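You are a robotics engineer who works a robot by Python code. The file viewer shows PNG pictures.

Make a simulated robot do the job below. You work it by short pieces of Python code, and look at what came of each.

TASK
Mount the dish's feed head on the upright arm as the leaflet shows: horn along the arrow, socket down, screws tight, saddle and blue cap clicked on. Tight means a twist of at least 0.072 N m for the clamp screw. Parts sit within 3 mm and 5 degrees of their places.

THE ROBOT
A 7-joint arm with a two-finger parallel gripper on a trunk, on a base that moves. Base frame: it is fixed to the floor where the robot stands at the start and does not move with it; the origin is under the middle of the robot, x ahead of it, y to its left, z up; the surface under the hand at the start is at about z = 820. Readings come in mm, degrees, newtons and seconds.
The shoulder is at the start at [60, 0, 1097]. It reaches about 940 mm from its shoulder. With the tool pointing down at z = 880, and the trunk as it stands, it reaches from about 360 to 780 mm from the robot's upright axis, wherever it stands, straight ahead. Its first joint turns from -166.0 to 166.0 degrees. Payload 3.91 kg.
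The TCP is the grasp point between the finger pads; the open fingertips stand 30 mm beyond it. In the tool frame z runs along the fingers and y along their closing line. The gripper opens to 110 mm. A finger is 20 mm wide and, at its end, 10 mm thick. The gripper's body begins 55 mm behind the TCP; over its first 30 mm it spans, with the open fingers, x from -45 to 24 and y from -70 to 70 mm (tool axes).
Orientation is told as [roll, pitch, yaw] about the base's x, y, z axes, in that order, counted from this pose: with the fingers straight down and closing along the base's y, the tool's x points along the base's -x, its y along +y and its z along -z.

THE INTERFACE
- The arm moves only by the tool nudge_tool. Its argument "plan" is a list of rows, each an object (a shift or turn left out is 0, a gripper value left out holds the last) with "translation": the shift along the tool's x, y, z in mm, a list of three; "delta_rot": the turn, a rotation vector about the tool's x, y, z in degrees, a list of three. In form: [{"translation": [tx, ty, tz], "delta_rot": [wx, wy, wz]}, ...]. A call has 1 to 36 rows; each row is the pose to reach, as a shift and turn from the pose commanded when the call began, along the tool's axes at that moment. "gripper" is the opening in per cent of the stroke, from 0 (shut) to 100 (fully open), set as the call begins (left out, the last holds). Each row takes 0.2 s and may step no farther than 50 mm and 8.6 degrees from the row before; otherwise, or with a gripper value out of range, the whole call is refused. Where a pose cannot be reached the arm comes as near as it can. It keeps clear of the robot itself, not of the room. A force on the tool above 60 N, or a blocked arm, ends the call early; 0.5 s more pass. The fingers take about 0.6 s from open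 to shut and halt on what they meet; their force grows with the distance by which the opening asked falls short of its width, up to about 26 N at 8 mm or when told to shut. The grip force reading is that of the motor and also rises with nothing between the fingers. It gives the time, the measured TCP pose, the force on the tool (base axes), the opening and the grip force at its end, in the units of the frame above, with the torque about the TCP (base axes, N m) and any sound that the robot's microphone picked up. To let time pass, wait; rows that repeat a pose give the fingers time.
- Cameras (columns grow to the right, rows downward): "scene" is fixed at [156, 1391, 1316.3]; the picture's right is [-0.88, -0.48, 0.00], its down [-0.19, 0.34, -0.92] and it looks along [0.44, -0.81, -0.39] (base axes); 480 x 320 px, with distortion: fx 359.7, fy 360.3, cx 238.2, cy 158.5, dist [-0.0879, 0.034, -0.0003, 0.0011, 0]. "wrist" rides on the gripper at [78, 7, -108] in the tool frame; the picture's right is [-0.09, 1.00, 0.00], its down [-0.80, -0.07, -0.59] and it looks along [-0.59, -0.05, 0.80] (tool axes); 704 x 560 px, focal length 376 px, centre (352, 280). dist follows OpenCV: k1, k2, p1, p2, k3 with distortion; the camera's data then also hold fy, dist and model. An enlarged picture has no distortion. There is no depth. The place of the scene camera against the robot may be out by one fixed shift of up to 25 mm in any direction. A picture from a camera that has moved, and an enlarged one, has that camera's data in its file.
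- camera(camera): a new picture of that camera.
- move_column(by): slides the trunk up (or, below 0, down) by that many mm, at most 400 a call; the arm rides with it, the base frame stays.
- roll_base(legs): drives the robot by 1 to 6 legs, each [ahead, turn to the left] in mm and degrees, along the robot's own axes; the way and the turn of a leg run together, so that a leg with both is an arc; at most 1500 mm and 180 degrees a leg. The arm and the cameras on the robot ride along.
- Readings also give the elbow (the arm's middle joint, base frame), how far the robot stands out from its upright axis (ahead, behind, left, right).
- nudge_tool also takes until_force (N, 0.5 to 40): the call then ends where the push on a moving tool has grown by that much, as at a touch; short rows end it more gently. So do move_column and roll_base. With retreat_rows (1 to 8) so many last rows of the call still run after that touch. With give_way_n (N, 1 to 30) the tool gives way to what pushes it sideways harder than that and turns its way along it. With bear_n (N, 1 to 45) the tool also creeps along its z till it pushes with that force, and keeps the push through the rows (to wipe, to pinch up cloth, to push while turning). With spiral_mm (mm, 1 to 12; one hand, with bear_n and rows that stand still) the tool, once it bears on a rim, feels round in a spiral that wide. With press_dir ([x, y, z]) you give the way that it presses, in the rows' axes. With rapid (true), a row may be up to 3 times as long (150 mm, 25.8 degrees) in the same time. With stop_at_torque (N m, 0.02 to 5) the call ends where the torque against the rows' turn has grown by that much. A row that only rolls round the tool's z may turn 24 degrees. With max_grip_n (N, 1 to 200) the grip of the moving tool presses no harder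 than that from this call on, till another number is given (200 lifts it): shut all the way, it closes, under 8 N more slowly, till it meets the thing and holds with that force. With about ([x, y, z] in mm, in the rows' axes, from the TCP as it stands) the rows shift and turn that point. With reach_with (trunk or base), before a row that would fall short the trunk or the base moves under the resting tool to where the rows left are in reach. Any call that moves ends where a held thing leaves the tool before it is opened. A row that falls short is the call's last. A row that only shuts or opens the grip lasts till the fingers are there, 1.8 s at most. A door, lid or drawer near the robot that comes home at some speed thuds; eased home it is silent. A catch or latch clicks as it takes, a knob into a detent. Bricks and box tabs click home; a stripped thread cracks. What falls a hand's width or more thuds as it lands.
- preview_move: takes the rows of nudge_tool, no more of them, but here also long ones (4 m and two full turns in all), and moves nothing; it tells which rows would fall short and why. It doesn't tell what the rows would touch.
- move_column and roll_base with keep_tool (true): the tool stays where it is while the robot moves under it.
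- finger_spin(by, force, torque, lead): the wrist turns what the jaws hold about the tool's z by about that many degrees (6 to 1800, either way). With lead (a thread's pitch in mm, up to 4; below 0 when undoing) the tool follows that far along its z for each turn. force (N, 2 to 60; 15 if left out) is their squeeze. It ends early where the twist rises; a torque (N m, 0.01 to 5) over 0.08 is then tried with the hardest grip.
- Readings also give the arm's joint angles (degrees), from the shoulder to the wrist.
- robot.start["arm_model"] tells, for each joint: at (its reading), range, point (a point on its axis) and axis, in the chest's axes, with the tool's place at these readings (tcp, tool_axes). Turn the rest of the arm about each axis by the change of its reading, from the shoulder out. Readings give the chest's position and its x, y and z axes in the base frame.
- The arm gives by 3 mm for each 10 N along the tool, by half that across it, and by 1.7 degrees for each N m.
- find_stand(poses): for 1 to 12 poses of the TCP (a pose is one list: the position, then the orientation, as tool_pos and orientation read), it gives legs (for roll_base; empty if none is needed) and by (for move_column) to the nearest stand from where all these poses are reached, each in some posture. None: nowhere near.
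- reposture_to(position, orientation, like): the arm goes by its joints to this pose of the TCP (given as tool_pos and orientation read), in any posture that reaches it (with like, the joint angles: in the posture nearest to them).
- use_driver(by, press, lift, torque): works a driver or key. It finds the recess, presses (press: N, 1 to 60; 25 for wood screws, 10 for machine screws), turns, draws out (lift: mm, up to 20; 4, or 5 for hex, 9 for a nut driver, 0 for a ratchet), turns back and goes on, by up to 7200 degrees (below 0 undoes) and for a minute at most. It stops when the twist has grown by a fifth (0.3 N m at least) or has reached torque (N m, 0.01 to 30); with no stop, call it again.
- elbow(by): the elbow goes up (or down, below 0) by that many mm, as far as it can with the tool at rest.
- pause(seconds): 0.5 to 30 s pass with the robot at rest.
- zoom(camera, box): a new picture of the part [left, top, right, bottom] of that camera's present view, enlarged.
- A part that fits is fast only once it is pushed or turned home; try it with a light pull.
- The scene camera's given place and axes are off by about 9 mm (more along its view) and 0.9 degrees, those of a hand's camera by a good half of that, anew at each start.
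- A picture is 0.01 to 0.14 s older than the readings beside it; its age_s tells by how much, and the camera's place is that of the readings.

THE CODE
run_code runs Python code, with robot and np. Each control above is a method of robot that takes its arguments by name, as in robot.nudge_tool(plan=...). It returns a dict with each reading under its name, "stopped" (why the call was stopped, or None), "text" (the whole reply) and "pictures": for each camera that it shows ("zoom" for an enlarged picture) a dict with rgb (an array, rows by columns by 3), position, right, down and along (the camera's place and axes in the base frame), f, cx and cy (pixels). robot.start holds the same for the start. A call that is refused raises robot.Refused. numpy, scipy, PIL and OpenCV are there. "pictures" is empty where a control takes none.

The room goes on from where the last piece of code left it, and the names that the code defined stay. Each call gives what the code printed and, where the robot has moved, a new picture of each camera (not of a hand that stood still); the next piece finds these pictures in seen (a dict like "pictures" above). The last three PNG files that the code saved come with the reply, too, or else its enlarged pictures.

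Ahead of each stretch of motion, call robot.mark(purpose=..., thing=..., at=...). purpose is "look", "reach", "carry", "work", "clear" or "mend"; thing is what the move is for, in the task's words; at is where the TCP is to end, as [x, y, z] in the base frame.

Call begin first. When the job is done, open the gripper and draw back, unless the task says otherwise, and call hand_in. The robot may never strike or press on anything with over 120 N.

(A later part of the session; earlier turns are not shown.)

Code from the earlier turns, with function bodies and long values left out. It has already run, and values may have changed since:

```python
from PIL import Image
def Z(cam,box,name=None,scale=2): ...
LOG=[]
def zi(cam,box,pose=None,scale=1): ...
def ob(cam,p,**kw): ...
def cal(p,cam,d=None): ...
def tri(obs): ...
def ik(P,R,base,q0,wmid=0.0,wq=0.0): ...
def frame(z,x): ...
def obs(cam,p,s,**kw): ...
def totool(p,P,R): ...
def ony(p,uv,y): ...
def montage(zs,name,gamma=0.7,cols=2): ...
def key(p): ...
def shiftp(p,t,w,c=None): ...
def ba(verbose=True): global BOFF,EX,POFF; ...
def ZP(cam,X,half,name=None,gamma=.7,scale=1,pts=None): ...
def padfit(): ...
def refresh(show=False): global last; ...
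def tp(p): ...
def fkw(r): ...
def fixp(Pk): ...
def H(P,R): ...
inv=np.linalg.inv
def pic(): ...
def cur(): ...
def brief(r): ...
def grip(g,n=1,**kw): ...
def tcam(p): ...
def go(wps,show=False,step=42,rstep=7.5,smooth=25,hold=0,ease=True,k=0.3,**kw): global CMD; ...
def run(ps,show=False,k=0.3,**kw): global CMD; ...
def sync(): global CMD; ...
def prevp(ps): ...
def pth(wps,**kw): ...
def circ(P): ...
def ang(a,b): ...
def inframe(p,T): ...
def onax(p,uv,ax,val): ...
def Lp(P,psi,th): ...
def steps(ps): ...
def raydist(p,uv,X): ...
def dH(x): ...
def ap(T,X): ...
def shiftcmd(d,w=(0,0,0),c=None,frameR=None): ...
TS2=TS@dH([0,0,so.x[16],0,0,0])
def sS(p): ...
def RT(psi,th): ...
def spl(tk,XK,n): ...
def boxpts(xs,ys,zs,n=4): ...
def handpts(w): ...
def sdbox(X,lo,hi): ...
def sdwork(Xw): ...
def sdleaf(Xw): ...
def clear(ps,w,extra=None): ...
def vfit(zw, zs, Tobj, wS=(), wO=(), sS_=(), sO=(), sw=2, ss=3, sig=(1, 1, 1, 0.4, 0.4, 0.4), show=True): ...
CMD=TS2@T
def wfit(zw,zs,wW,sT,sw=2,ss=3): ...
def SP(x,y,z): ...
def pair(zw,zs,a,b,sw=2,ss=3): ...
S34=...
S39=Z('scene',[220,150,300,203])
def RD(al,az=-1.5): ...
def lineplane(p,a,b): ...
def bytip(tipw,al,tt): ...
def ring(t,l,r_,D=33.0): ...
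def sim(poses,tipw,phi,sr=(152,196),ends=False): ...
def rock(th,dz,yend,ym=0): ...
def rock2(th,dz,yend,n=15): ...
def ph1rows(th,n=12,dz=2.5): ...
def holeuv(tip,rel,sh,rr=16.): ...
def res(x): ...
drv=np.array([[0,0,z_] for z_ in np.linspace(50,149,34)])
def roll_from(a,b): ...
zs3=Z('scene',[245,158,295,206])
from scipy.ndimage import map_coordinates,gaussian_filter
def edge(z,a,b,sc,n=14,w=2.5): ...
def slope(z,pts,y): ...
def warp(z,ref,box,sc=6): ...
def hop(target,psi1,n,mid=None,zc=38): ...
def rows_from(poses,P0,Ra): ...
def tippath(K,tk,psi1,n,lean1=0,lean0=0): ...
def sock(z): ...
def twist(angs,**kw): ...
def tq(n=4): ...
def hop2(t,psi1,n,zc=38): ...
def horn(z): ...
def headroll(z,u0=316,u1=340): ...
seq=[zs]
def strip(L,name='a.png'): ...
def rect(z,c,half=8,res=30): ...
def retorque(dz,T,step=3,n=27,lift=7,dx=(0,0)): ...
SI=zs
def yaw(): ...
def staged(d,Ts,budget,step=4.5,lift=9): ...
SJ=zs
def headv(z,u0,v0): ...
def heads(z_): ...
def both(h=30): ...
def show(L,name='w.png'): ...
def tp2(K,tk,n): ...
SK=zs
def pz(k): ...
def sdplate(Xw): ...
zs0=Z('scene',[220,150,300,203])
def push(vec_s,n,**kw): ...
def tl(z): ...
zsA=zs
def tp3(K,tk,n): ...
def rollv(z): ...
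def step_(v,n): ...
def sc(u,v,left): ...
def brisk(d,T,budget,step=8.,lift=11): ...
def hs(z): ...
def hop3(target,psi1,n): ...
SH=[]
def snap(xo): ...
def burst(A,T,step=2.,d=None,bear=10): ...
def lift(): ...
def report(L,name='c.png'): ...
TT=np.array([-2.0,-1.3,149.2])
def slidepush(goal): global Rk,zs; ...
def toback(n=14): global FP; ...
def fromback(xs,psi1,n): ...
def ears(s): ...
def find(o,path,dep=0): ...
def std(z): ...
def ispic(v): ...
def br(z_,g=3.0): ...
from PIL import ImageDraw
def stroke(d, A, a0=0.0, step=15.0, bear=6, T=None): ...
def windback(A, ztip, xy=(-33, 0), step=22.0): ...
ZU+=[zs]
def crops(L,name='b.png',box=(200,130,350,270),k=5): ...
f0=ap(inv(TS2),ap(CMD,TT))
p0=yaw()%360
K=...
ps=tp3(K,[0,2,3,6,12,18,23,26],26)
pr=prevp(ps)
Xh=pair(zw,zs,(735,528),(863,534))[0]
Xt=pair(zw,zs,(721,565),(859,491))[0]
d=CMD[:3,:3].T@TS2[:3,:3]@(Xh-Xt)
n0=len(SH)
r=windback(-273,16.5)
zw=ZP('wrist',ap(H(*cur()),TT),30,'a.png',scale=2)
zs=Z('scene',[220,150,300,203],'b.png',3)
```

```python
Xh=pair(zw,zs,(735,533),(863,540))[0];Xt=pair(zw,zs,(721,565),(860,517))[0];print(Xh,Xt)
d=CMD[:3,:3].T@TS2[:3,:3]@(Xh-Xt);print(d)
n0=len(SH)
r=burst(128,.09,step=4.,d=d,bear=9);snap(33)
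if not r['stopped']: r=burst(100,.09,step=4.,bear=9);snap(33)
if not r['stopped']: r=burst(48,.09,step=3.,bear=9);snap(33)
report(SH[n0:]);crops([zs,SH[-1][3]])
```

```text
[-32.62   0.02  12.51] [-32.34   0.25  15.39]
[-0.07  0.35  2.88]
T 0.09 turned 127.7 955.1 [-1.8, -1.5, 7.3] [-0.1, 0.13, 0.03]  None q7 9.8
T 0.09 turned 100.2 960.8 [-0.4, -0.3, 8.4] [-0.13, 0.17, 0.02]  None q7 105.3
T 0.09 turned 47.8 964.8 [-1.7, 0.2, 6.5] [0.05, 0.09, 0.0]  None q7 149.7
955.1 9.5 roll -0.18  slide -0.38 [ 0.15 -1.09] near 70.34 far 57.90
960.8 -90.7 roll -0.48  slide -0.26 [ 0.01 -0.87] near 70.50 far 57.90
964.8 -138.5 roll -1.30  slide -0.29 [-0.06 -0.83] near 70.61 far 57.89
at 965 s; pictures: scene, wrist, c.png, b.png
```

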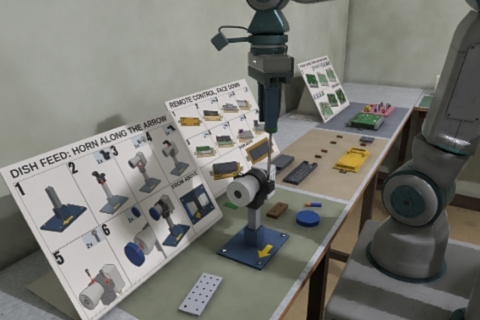

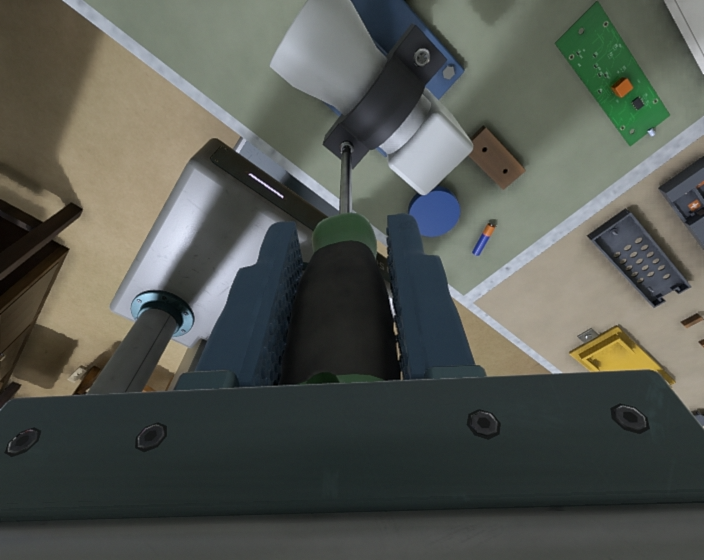

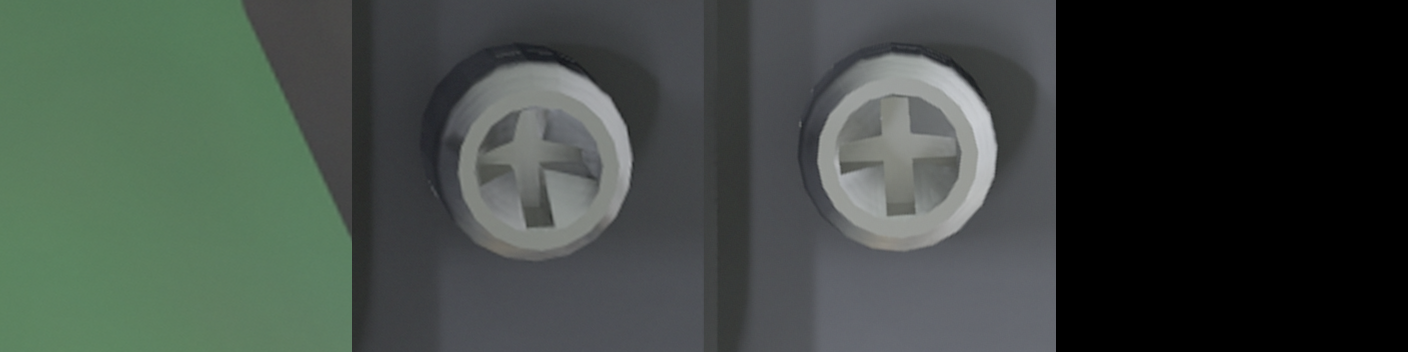

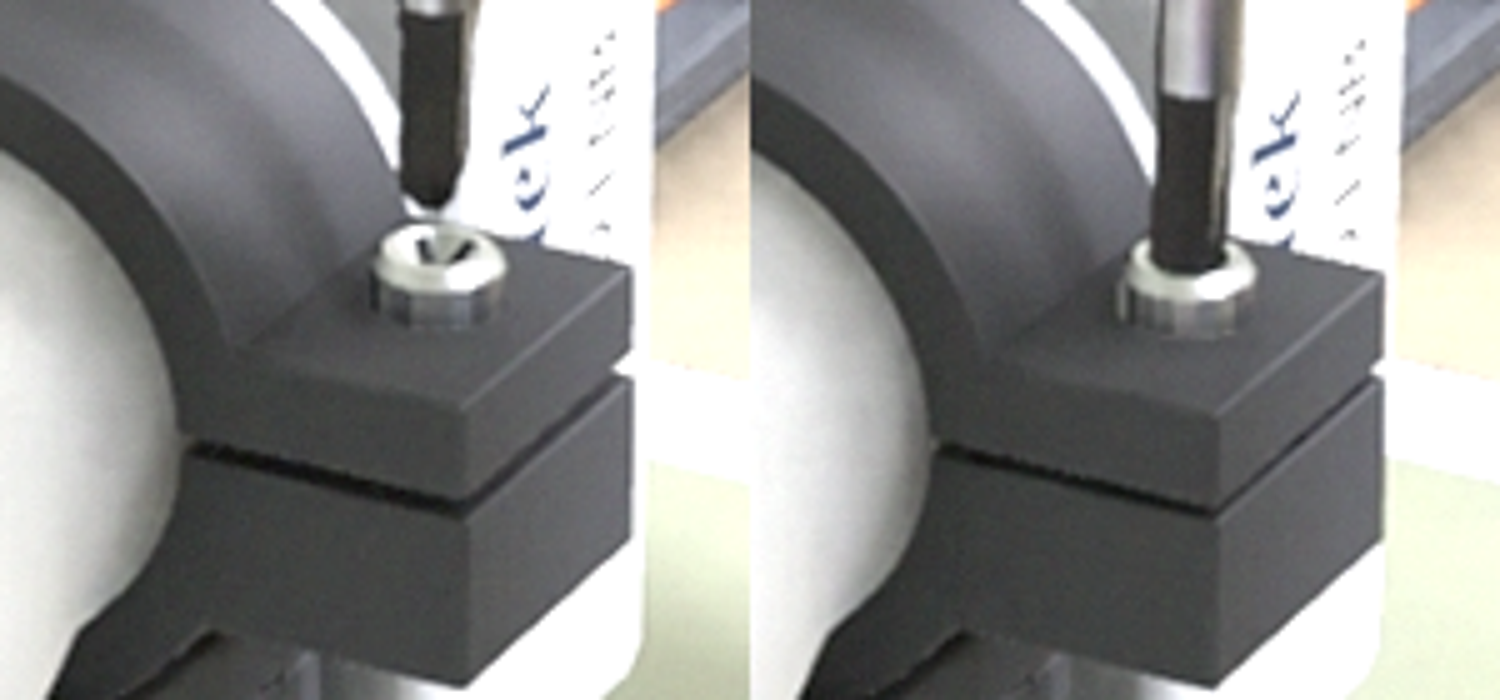

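```python
r=windback(-273,16.2)
zw=ZP('wrist',ap(H(*cur()),TT),30,'a.png',scale=2);zs=Z('scene',[220,150,300,203],'b.png',3)
print(headroll(zs),hs(zs),heads(zs));B4=both();show([B4])
```

```text
back t 971.1 tip [-34.08  -0.6   15.08] psi 314.1 [0.1, 0.0, 134.1] [0.1, 1.3, -0.9] None None q7 -110.8
roll -1.00  slide -0.23 [ 0.06 -1.08] near 70.56 far 57.91
at 971 s; pictures: scene, wrist, a.png, b.png, w.png
```

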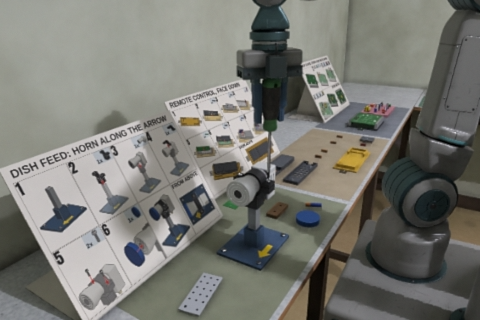

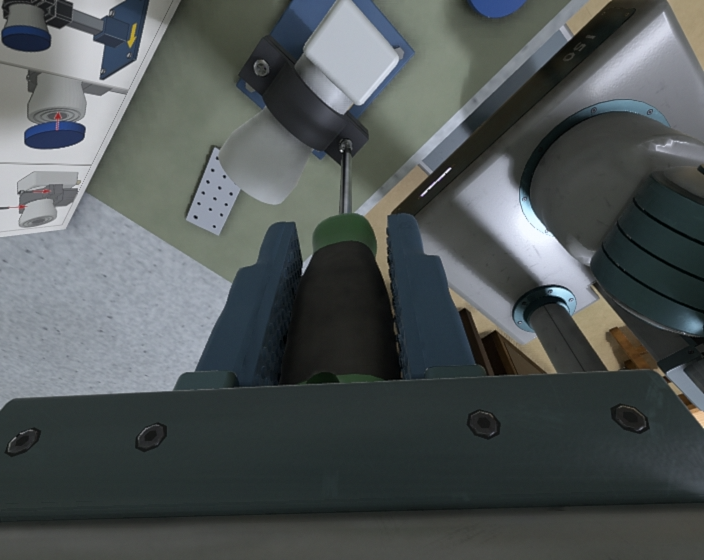

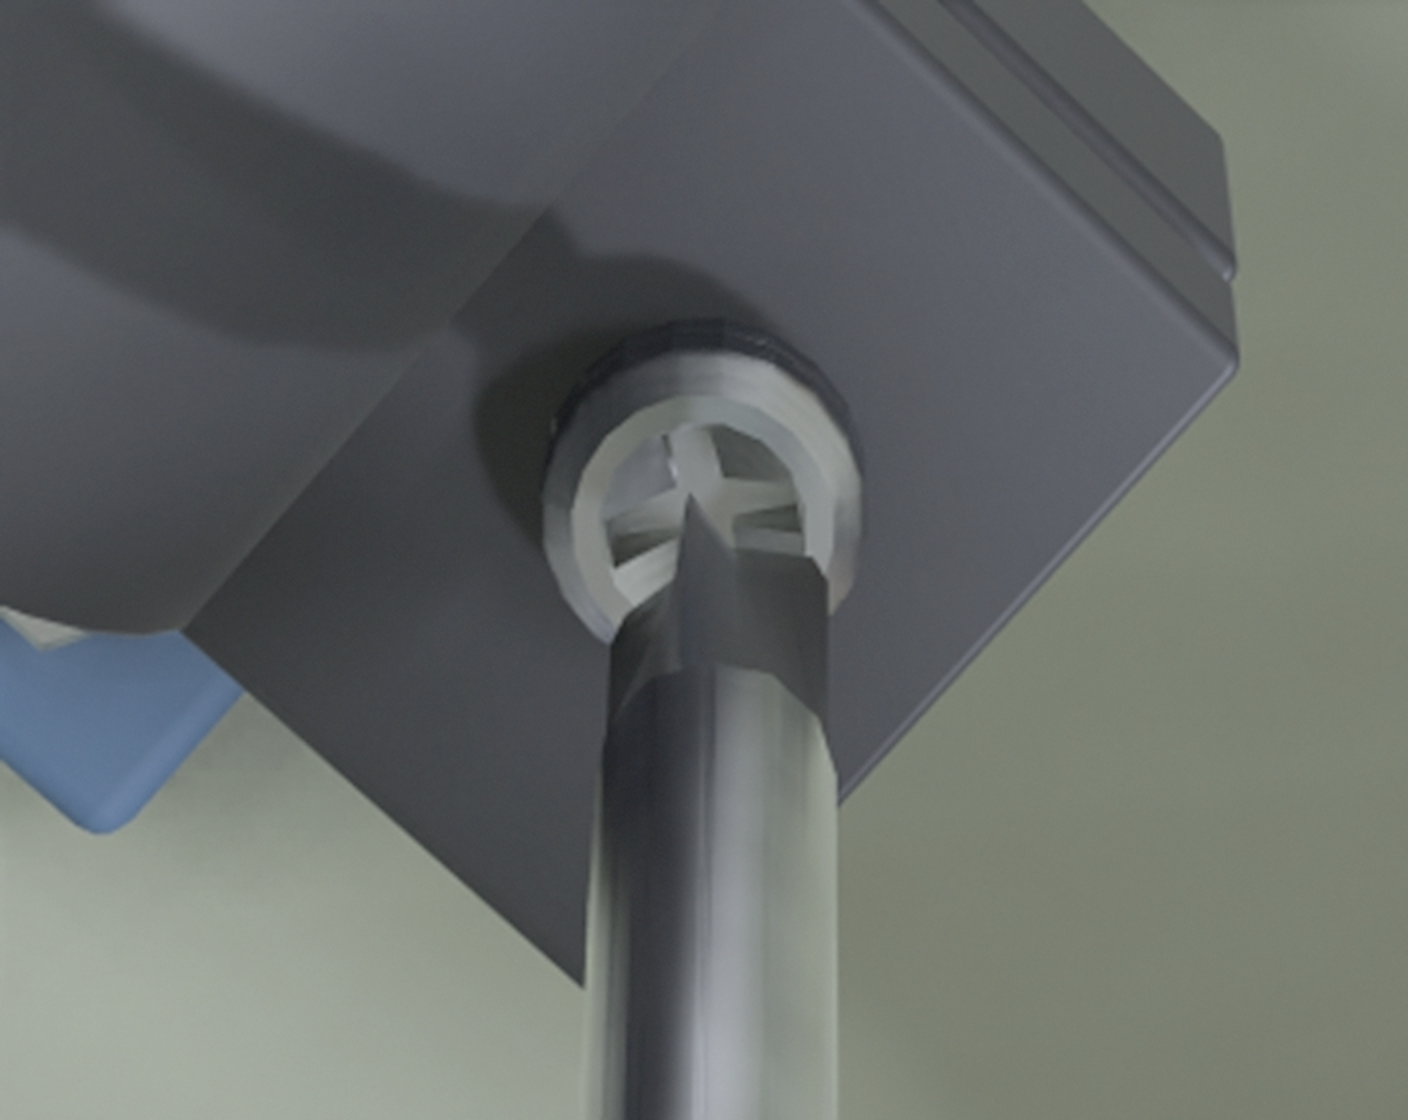

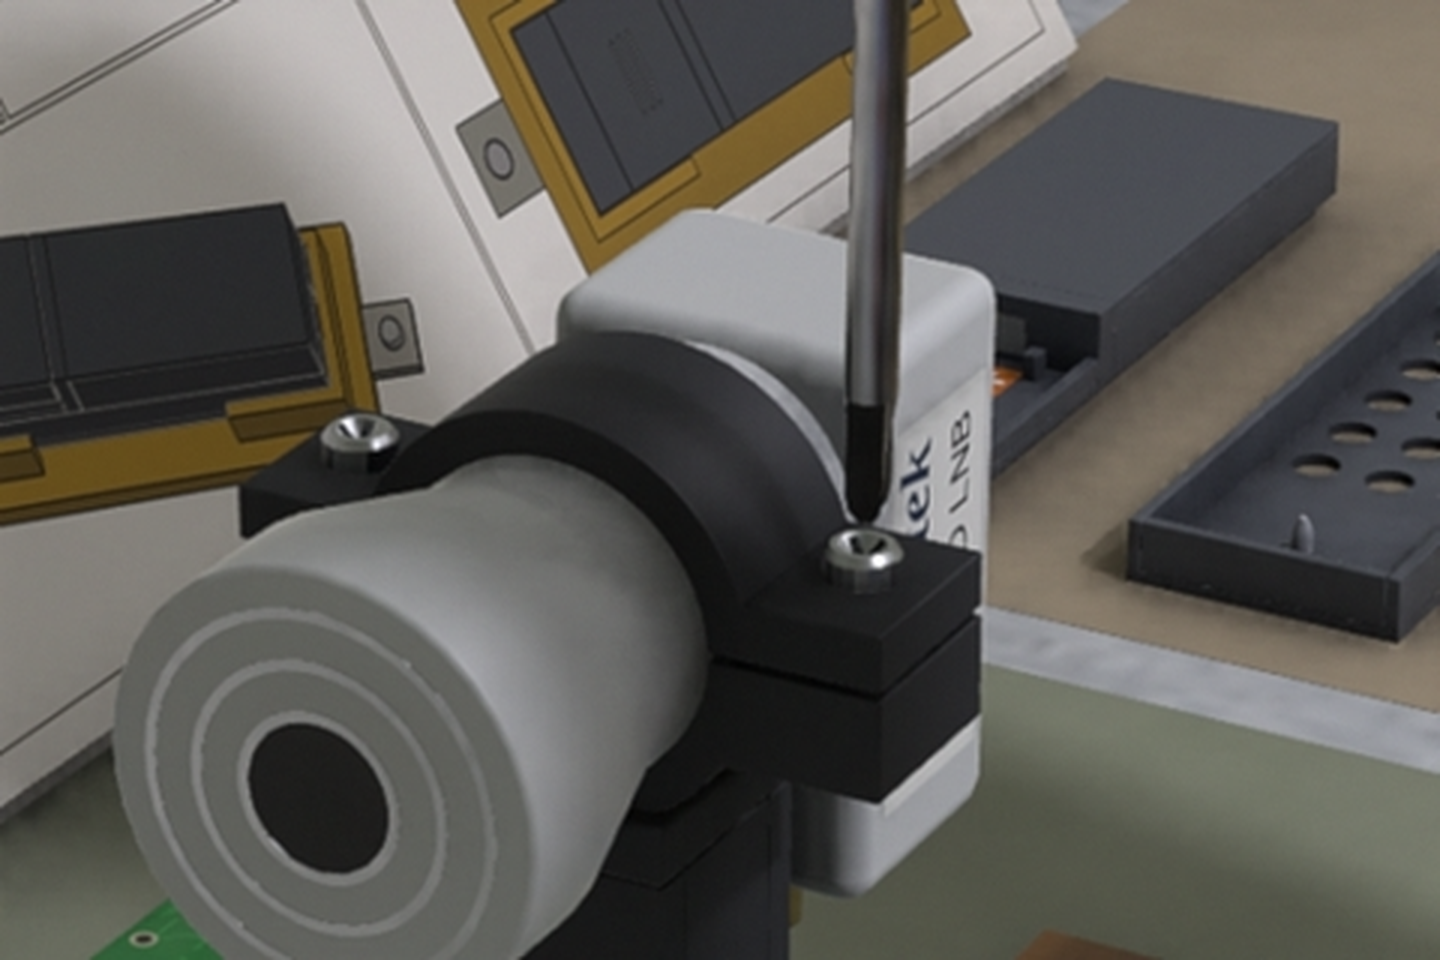

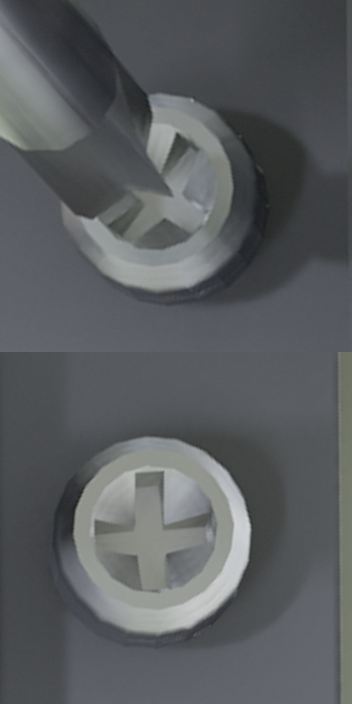

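```python
Xh=pair(zw,zs,(703,529),(863,545))[0];Xt=pair(zw,zs,(720,568),(867,524))[0];print(Xh,Xt)
d=CMD[:3,:3].T@TS2[:3,:3]@(Xh-Xt);print(d)
n0=len(SH)
r=burst(128,.09,step=4.,d=d,bear=9);snap(33)
if r['stopped']: lift()
report(SH[n0:]);crops([zs,SH[-1][3]])
```

```text
[-33.65  -0.26  12.08] [-34.12  -0.4   14.74]
[ 0.24 -0.43  2.66]
T 0.09 turned 127.8 978.8 [-1.2, 1.0, 7.5] [-0.1, -0.04, 0.04]  None q7 12.4
978.8 6.3 roll -1.32  slide -0.40 [-0.02 -1.5 ] near 70.94 far 57.78
at 979 s; pictures: scene, wrist, c.png, b.png
```

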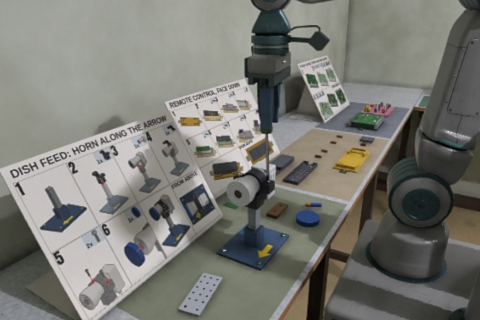

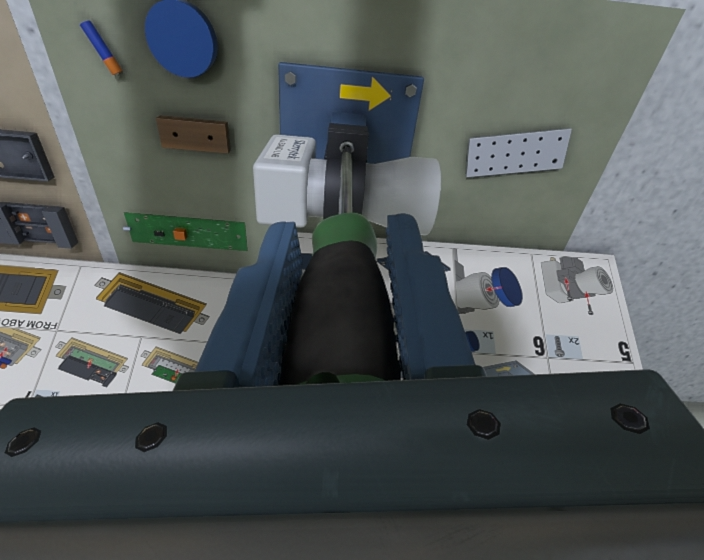

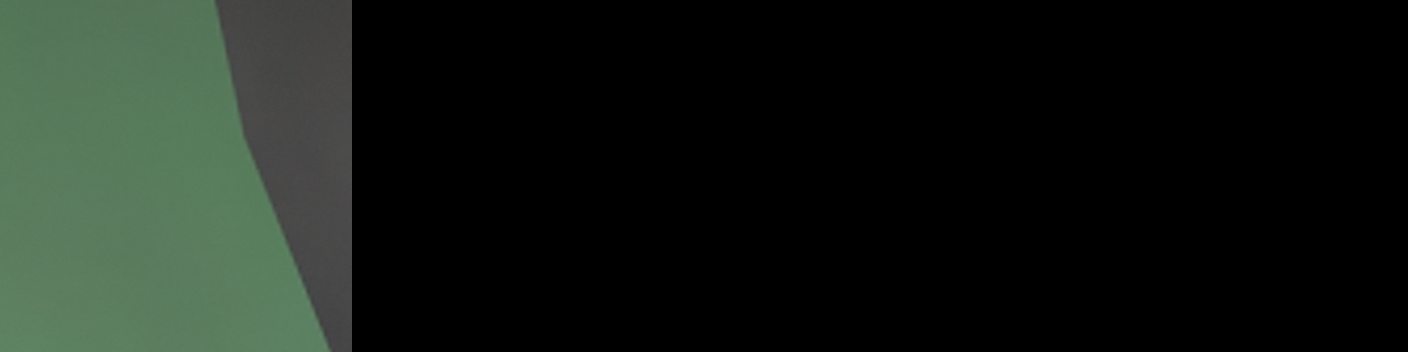

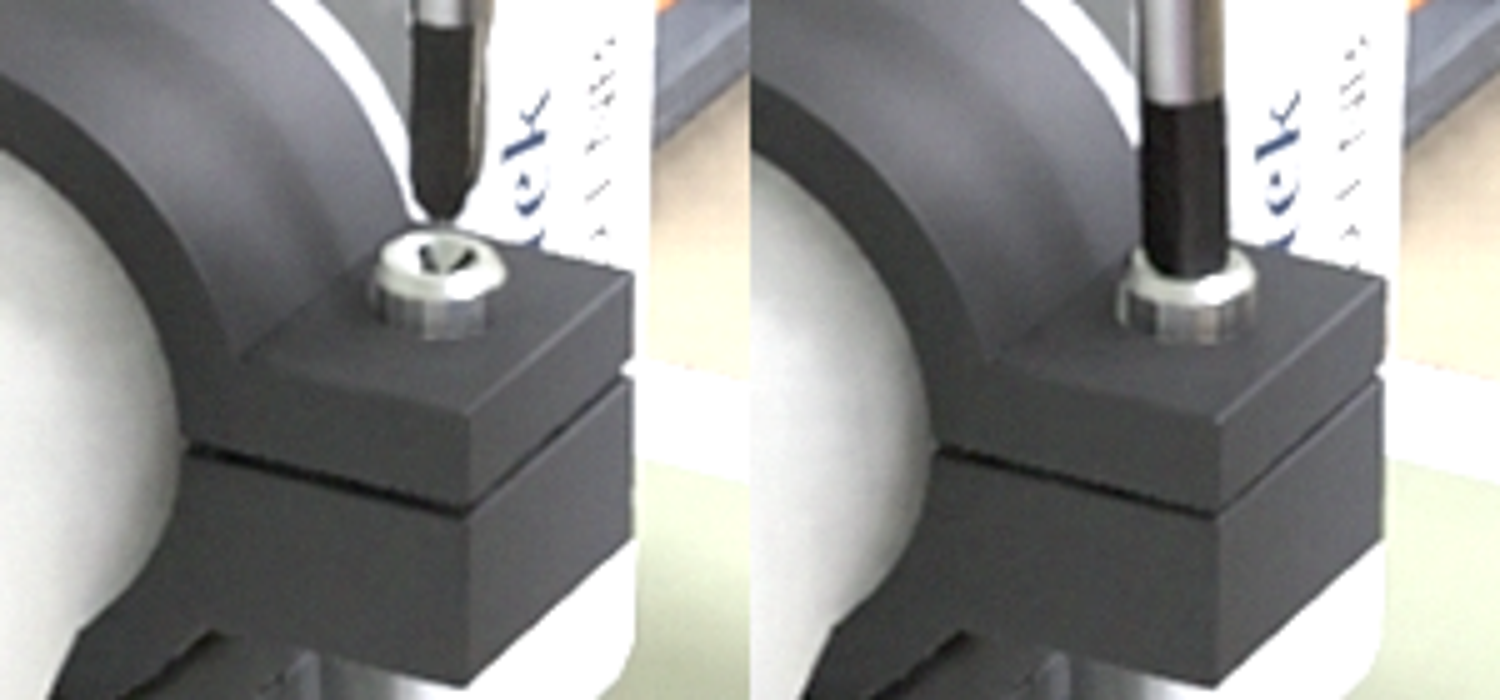

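```python
for s in SH: print(s[0],s[1],s[4],headroll(s[3]),hs(s[3]),heads(s[3]))
def facecrop(p,x0,name):
    c_=sS(p);g=np.arange(-12,12,.08);xs,zs_=np.meshgrid(g,-g)
    D=np.dstack([-xs+x0,np.zeros_like(xs),zs_+11])-c_['position']
    u=c_['cx']+c_['f']*(D@c_['right'])/(D@c_['along']);v=c_['cy']+c_['f']*(D@c_['down'])/(D@c_['along'])
    im=np.dstack([map_coordinates(br(p,1.6)[...,k].astype(float),[v-.5,u-.5],order=3) for k in range(3)]).clip(0,255).astype('uint8')
    I=Image.fromarray(im);dr=ImageDraw.Draw(I);dr.text((2,2),name,fill=(255,0,0))
    for zz_ in range(4,20): y=(23-zz_)/.08;dr.line([(0,y),(30,y)],fill=(255,0,0));dr.line([(140,y),(146,y)],fill=(255,0,0));dr.text((32,y-5),str(zz_),fill=(255,0,0))
    return np.array(I)
L=[('S34',S34),('S39',S39),('zs3',zs3),('seq0',seq[0]),('ZU4',ZU[4]),('now',zs)]
Image.fromarray(np.vstack([np.hstack([facecrop(p,x0,n) for n,p in L]) for x0 in (33,-33)])).save('a.png')
```

```text
704.2 138.9 -33 roll -2.00  slide 1.32 [0.15 0.45] near 70.82 far 57.83
707.5 119.1 -33 roll -0.54  slide 0.65 [-0.18  0.34] near 70.75 far 57.84
710.0 99.2 -33 roll 1.22  slide 0.38 [-0.05 -0.08] near 70.75 far 57.86
712.6 79.1 -33 roll 1.59  slide 0.59 [-0.25 -0.17] near 70.75 far 57.88
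714.9 70.2 -33 roll 1.78  slide 0.02 [ 0.02 -0.55] near 70.76 far 57.90
716.1 68.9 -33 roll 1.73  slide -0.07 [-0.08 -0.61] near 70.76 far 57.89
717.2 71.6 -33 roll 1.62  slide -0.19 [ 0.07 -0.81] near 70.77 far 57.91
720.1 68.6 -33 roll 1.60  slide -0.39 [ 0.05 -1.06] near 70.77 far 57.90
721.4 68.4 -33 roll 1.69  slide -0.52 [ 0.   -1.17] near 70.78 far 57.92
722.5 71.0 -33 roll 1.76  slide -0.50 [ 0.02 -1.16] near 70.77 far 57.91
726.1 73.5 33 roll 1.66  slide -0.48 [ 0.05 -1.2 ] near 70.77 far 57.92
731.8 29.3 33 roll -1.22  slide -0.71 [ 0.11 -1.83] near 70.97 far 57.77
735.6 -0.8 33 roll -1.41  slide -0.86 [ 0.08 -2.  ] near 71.03 far 57.57
736.7 2.4 33 roll -1.28  slide -0.93 [ 0.04 -2.05] near 71.02 far 57.58
750.0 47.8 -33 roll -0.83  slide 2.45 [0.26 2.17] near 70.95 far 57.56
753.7 27.8 -33 roll -0.06  slide 2.20 [-0.05  1.94] near 67.08 far 57.59
756.5 8.1 -33 roll 0.89  slide 2.21 [0.01 1.87] near 70.75 far 57.71
759.3 -11.8 -33 roll 0.90  slide 2.22 [-0.04  1.92] near 70.78 far 57.76
762.2 -32.1 -33 roll 1.04  slide 2.18 [-0.07  1.91] near 70.75 far 57.82
764.9 -51.9 -33 roll 1.08  slide 2.15 [-0.09  1.89] near 70.75 far 57.85
767.7 -72.3 -33 roll 1.09  slide 2.14 [-0.08  1.85] near 70.76 far 57.87
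770.5 -92.0 -33 roll 1.40  slide 1.92 [-0.09  1.55] near 70.75 far 57.91
771.8 -89.0 -33 roll 1.33  slide 1.84 [0.05 1.26] near 70.76 far 57.90
776.9 -112.3 -33 roll 1.78  slide 1.36 [0.   0.94] near 70.77 far 57.91
778.0 -109.4 -33 roll 1.71  slide 1.34 [0.11 0.79] near 70.76 far 57.91
781.6 -107.0 33 roll 1.68  slide 1.35 [0.04 0.86] near 70.77 far 57.91
785.2 -83.2 33 roll -1.09  slide 0.93 [0.06 0.21] near 70.75 far 57.90
788.1 -106.8 33 roll -1.40  slide 0.69 [ 0.07 -0.18] near 70.81 far 57.89
789.6 -116.8 33 roll -1.33  slide 0.49 [ 0.02 -0.29] near 70.81 far 57.83
791.3 -126.9 33 roll -1.16  slide 0.56 [ 0.05 -0.43] near 70.83 far 57.73
792.4 -123.9 33 roll -0.99  slide 0.29 [ 0.05 -0.35] near 70.81 far 57.77
796.3 -44.0 33 roll -1.43  slide -0.01 [ 0.1  -0.56] near 70.72 far 57.77
797.2 -45.8 33 roll -1.18  slide 0.05 [ 0.12 -0.57] near 70.70 far 57.79
808.4 0.8 -33 roll 1.13  slide 0.02 [-0.05 -0.59] near 70.59 far 57.89
811.7 -22.2 -33 roll 1.15  slide -0.23 [-0.06 -0.7 ] near 70.61 far 57.90
828.8 175.2 33 roll 0.79  slide 0.20 [-0.21 -1.42] near 69.98 far 57.92
910.6 -136.4 33 roll 3.38  slide -0.53 [ 0.24 -1.49] near 69.47 far 57.89
935.8 8.3 33 roll -0.30  slide 0.22 [-0.32 -1.38] near 69.74 far 57.92
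943.6 -135.7 33 roll -0.17  slide -0.39 [ 0.12 -1.26] near 70.05 far 57.89
955.1 9.5 33 roll -0.18  slide -0.38 [ 0.15 -1.09] near 70.34 far 57.90
960.8 -90.7 33 roll -0.48  slide -0.26 [ 0.01 -0.87] near 70.50 far 57.90
964.8 -138.5 33 roll -1.30  slide -0.29 [-0.06 -0.83] near 70.61 far 57.89
978.8 6.3 33 roll -1.32  slide -0.40 [-0.02 -1.5 ] near 70.94 far 57.78
at 979 s; pictures: a.png
```

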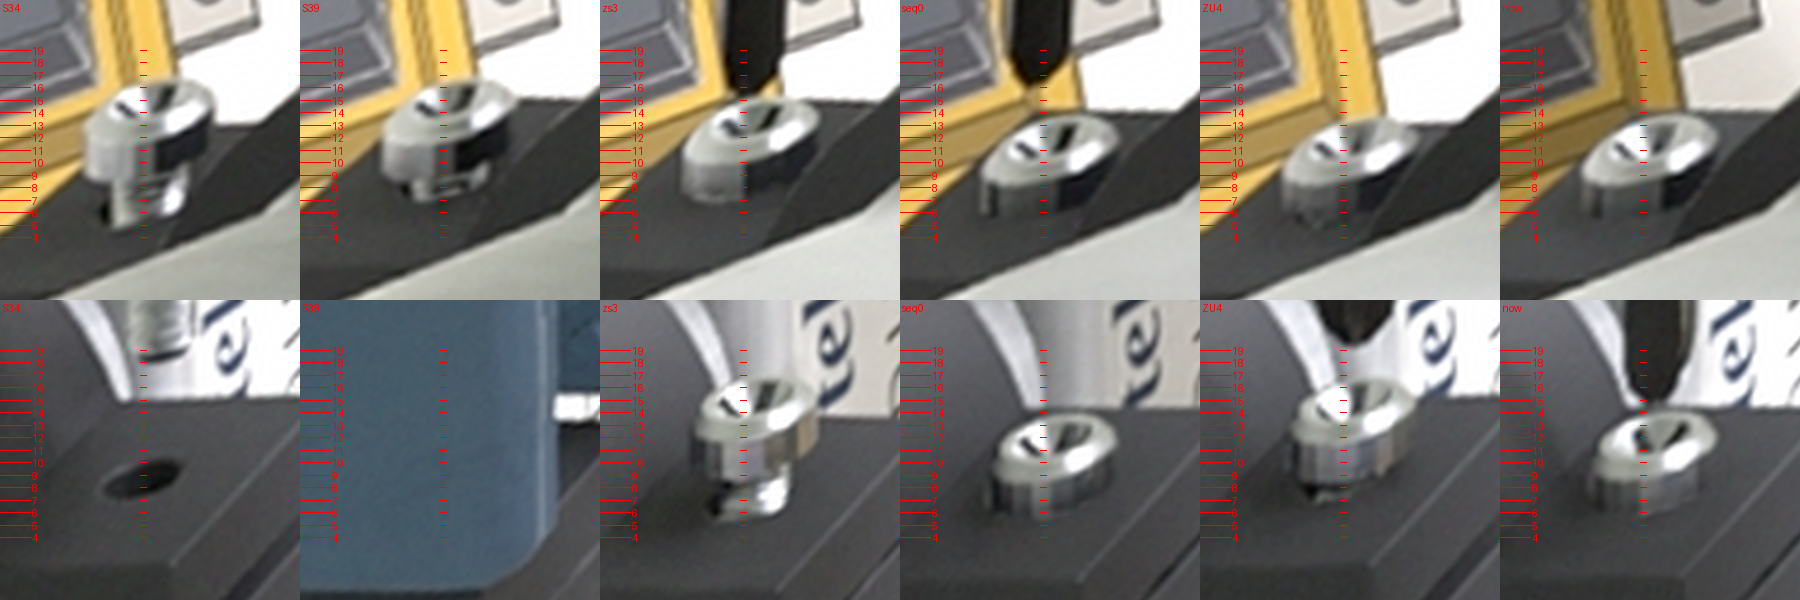

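```python
import linecache
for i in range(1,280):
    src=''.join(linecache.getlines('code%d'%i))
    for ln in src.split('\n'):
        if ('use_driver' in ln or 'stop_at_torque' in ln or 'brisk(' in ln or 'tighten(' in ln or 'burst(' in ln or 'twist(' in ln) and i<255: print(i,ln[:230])
print([ (i,l['t'],l.get('heard')) for i,l in enumerate(LOG) if l.get('heard')])
```

```text
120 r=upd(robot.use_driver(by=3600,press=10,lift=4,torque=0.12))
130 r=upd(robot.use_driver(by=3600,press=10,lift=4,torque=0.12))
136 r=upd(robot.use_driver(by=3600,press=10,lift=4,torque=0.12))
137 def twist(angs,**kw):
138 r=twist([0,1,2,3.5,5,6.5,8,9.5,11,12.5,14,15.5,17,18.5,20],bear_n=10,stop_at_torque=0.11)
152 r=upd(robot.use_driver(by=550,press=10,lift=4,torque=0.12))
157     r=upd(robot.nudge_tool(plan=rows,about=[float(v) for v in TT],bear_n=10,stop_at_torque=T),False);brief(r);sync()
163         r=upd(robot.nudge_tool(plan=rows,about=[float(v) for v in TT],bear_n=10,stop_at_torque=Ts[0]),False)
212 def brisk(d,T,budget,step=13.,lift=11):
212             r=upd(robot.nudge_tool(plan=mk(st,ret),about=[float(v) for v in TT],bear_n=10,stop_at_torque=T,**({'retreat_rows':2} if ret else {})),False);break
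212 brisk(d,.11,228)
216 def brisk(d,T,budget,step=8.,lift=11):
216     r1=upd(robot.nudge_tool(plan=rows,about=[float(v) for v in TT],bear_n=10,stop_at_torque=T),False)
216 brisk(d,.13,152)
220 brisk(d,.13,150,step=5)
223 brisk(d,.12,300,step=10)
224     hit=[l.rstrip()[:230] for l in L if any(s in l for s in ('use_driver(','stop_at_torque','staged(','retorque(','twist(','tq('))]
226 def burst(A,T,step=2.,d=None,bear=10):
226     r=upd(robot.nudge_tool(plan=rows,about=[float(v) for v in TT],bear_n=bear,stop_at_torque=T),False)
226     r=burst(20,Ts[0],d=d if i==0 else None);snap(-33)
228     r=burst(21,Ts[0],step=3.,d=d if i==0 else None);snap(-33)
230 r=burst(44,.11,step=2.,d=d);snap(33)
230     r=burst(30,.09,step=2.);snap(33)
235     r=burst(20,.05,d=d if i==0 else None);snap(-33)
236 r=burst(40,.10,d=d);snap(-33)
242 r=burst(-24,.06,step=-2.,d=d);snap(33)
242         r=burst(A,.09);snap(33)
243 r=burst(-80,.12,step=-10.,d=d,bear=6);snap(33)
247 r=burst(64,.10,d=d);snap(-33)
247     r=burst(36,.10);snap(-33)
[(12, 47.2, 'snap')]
at 979 s; pictures: none, as the robot has not moved
```

```python
for nm,p in [('seq0',seq[0]),('seq1',seq[1]),('seq2',seq[2]),('SI',SI),('SJ',SJ),('SK',SK),('zs0',zs0),('zsA',zsA),('S34',S34)]:
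    try: print(nm,headroll(p),hs(p),heads(p))
    except Exception as e: print(nm,e)
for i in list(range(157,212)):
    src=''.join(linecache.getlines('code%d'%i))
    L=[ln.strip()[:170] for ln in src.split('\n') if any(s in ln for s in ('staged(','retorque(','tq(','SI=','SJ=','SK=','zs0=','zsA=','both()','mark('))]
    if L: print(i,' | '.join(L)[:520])
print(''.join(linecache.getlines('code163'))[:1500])
```

```text
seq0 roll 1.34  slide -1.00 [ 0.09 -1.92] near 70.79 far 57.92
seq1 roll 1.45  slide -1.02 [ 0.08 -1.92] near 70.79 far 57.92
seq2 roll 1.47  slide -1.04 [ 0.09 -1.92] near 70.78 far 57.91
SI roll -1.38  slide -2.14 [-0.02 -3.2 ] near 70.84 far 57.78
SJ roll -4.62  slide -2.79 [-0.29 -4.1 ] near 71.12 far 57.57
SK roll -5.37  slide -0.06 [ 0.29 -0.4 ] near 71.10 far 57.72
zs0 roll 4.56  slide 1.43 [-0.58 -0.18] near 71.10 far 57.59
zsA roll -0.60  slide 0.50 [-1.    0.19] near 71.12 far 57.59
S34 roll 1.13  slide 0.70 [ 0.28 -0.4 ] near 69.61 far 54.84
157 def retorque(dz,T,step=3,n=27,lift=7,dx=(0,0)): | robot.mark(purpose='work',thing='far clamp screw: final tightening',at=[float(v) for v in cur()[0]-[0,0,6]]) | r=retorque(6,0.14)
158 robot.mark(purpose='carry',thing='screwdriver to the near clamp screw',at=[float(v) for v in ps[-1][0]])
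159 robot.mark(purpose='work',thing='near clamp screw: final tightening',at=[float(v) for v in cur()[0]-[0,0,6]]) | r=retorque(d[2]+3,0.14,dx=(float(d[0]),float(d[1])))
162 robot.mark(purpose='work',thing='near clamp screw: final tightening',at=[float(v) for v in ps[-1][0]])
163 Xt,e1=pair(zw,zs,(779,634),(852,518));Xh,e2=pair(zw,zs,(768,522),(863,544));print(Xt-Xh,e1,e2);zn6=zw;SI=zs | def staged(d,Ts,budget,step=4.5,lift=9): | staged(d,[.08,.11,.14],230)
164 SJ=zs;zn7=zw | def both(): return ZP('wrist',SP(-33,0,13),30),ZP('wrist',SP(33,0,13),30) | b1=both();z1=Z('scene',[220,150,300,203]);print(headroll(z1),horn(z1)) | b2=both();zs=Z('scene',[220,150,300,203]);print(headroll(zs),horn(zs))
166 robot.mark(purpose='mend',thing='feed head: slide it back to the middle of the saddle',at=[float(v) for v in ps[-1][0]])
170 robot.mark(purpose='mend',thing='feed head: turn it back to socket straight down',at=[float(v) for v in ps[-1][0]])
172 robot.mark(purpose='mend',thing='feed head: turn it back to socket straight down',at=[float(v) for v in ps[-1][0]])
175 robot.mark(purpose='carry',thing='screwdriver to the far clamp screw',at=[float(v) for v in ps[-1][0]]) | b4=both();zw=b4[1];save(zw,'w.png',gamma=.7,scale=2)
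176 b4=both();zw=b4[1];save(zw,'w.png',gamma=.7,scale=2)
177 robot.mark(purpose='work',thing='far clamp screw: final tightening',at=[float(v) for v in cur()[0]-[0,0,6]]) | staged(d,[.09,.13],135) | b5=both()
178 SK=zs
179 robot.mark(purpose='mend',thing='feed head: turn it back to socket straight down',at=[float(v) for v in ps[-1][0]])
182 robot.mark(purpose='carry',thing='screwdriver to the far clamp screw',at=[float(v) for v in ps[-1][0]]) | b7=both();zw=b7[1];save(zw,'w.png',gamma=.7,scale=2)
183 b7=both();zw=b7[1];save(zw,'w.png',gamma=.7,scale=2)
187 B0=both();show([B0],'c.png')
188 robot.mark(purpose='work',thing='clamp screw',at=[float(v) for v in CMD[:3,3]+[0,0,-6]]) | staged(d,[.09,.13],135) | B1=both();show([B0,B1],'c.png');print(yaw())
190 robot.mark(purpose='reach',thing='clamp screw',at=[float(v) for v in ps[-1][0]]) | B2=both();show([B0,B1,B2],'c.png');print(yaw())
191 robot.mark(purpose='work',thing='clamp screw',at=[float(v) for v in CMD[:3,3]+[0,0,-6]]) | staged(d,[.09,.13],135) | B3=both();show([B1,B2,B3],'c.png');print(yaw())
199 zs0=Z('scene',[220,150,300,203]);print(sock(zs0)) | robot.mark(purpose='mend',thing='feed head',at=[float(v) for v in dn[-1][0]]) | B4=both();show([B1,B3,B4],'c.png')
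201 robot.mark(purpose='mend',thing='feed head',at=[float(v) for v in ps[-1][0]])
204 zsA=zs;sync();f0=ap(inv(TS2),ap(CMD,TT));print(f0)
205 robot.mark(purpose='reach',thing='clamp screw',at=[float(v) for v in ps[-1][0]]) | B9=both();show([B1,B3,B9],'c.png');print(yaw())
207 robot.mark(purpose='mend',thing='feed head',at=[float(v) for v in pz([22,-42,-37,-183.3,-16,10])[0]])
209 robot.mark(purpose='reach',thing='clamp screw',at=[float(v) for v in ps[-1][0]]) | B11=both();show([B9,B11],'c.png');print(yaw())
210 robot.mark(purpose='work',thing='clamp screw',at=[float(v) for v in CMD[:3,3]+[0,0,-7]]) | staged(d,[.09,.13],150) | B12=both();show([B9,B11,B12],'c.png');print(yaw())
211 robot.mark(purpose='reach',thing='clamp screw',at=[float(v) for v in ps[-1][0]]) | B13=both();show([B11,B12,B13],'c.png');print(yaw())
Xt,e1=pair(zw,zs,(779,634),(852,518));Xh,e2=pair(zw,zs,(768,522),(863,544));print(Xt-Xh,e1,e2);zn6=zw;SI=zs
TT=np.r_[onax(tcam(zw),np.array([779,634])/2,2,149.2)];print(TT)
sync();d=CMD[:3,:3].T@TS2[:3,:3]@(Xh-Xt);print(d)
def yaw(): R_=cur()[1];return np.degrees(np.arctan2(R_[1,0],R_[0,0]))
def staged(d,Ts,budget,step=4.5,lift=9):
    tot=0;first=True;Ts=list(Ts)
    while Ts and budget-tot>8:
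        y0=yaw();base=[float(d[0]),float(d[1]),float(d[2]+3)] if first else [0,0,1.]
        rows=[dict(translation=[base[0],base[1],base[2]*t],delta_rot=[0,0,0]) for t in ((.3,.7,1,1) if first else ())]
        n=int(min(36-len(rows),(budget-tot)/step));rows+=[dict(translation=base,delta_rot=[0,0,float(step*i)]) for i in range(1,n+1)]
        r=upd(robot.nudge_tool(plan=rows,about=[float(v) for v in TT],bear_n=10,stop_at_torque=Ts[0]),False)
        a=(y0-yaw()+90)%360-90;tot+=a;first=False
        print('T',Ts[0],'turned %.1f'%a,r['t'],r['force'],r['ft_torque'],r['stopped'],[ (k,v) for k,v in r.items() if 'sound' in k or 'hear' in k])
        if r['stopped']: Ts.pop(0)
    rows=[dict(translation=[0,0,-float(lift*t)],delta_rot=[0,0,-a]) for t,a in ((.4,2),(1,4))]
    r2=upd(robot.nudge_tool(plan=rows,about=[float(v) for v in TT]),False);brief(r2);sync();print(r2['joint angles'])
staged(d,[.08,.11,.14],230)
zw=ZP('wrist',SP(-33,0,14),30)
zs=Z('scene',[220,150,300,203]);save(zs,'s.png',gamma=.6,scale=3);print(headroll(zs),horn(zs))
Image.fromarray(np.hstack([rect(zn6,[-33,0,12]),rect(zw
at 979 s; pictures: none, as the robot has not moved
```

```python
robot.mark(purpose='mend',thing='clamp screw',at=[float(v) for v in cur()[0]])
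r=burst(-180,.14,step=-15.,bear=6)
r=lift();print(yaw()%360,ap(inv(TS2),ap(CMD,TT)))
zs=Z('scene',[220,150,300,203]);print(headroll(zs),hs(zs),heads(zs));B5=both();show([B4,B5])
f0=ap(inv(TS2),ap(CMD,TT));p0=yaw()%360;p0+=360*(p0<100)
K=[np.r_[f0,p0,0,0],[-34,-6,28,p0-6,0,0],[-32,-45,34,p0-30,0,0],[-18,-68,22,p0-52,0,0],[-3,-68,0,p0-70,2,0],[0,-63.5,-8,p0-80,3,0]]
ps=tp3(K,[0,2,5,8,10.5,13],13);print(steps(ps),clear(ps,33.2,drv)[:,0].round(1));pr=prevp(ps);assert 'every row' in pr['text'] and steps(ps)[1]<8.6
print(np.array([ap(inv(TS2),P+R@TT) for P,R in ps]).round(0))
```

```text
T 0.14 turned 180.0 984.4 [0.5, 0.4, 4.9] [-0.05, 0.13, -0.01]  None q7 -161.0
9.114905472848372 [-33.55   1.47  17.36]
roll -1.25  slide -0.64 [-0.07 -1.64] near 70.49 far 57.78
clearance work/leaflet/table [  7.85 180.69 150.74] [12 12 12]
(np.float64(15.848393598678227), np.float64(8.913895993179864)) [11.1 13.  12.2 11.8 11.8  8.6  8.6 12.3 12.4 12.4 12.1 10.4  7.9]
13 every row is in reach
Traceback (most recent call last):
  File "code284", line 7, in <module>
    ps=tp3(K,[0,2,5,8,10.5,13],13);print(steps(ps),clear(ps,33.2,drv)[:,0].round(1));pr=prevp(ps);assert 'every row' in pr['text'] and steps(ps)[1]<8.6
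                                                                                                         ^^^^^^^^^^^^^^^^^^^^^^^^^^^^^^^^^^^^^^^^^^^^^^
AssertionError
at 985 s; pictures: scene, wrist, w.png
```

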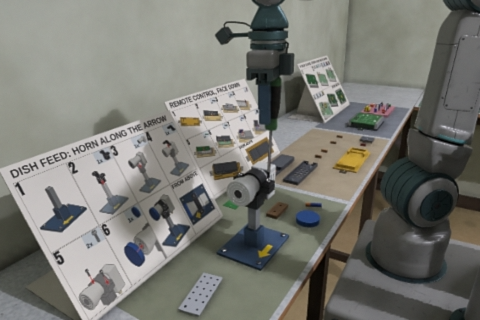

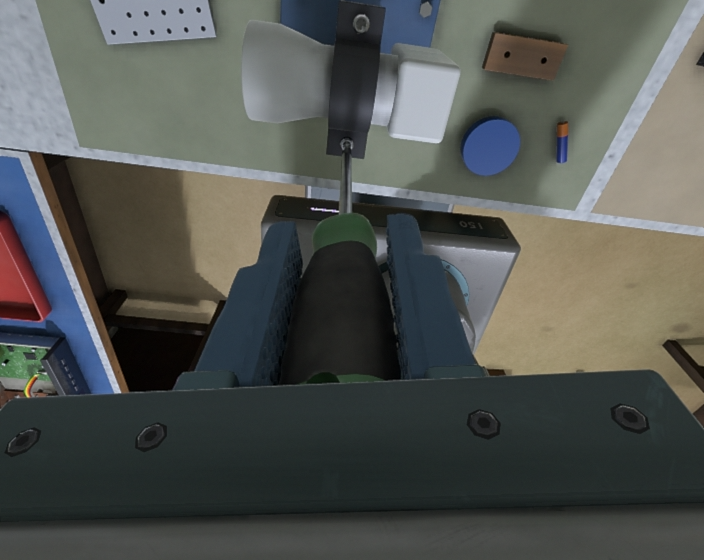

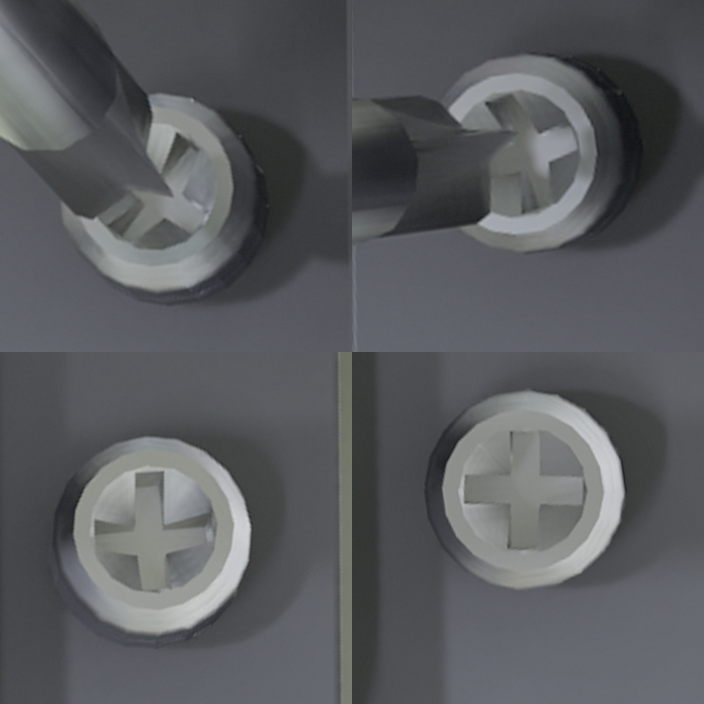

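```python
ps=tp3(K,[0,2,5,8,10.5,13],14);print(steps(ps));pr=prevp(ps);assert 'every row' in pr['text'] and steps(ps)[1]<8.6
robot.mark(purpose='mend',thing='feed head',at=[float(v) for v in ps[-1][0]])
r=run(ps,k=1);zs=Z('scene',[220,150,300,203],'b.png',3);print(headroll(zs),hs(zs),heads(zs),ap(inv(TS2),ap(H(*cur()),TT)))
zw=ZP('wrist',ap(H(*cur()),TT),60,'a.png',scale=1)
```

```text
(np.float64(14.265964535300538), np.float64(8.423332065745555))
14 every row is in reach
t 988.2 pos [ 469.22  698.9  1118.26] ori [14.61 -1.37 19.72] F [0.2, -0.5, -2.1] T [-0.03, 0.01, 0.01] w 32.8 g 26.3 stop None {}
  q [-20.8, -13.0, -11.6, 113.9, 0.3, 78.3, -102.0] elbow [119.4, 641.1, 1352.8] chest z 977.1
roll -1.26  slide -0.64 [-0.08 -1.64] near 70.48 far 57.79 [  0.47 -64.62  -9.29]
at 988 s; pictures: scene, wrist, b.png, a.png
```

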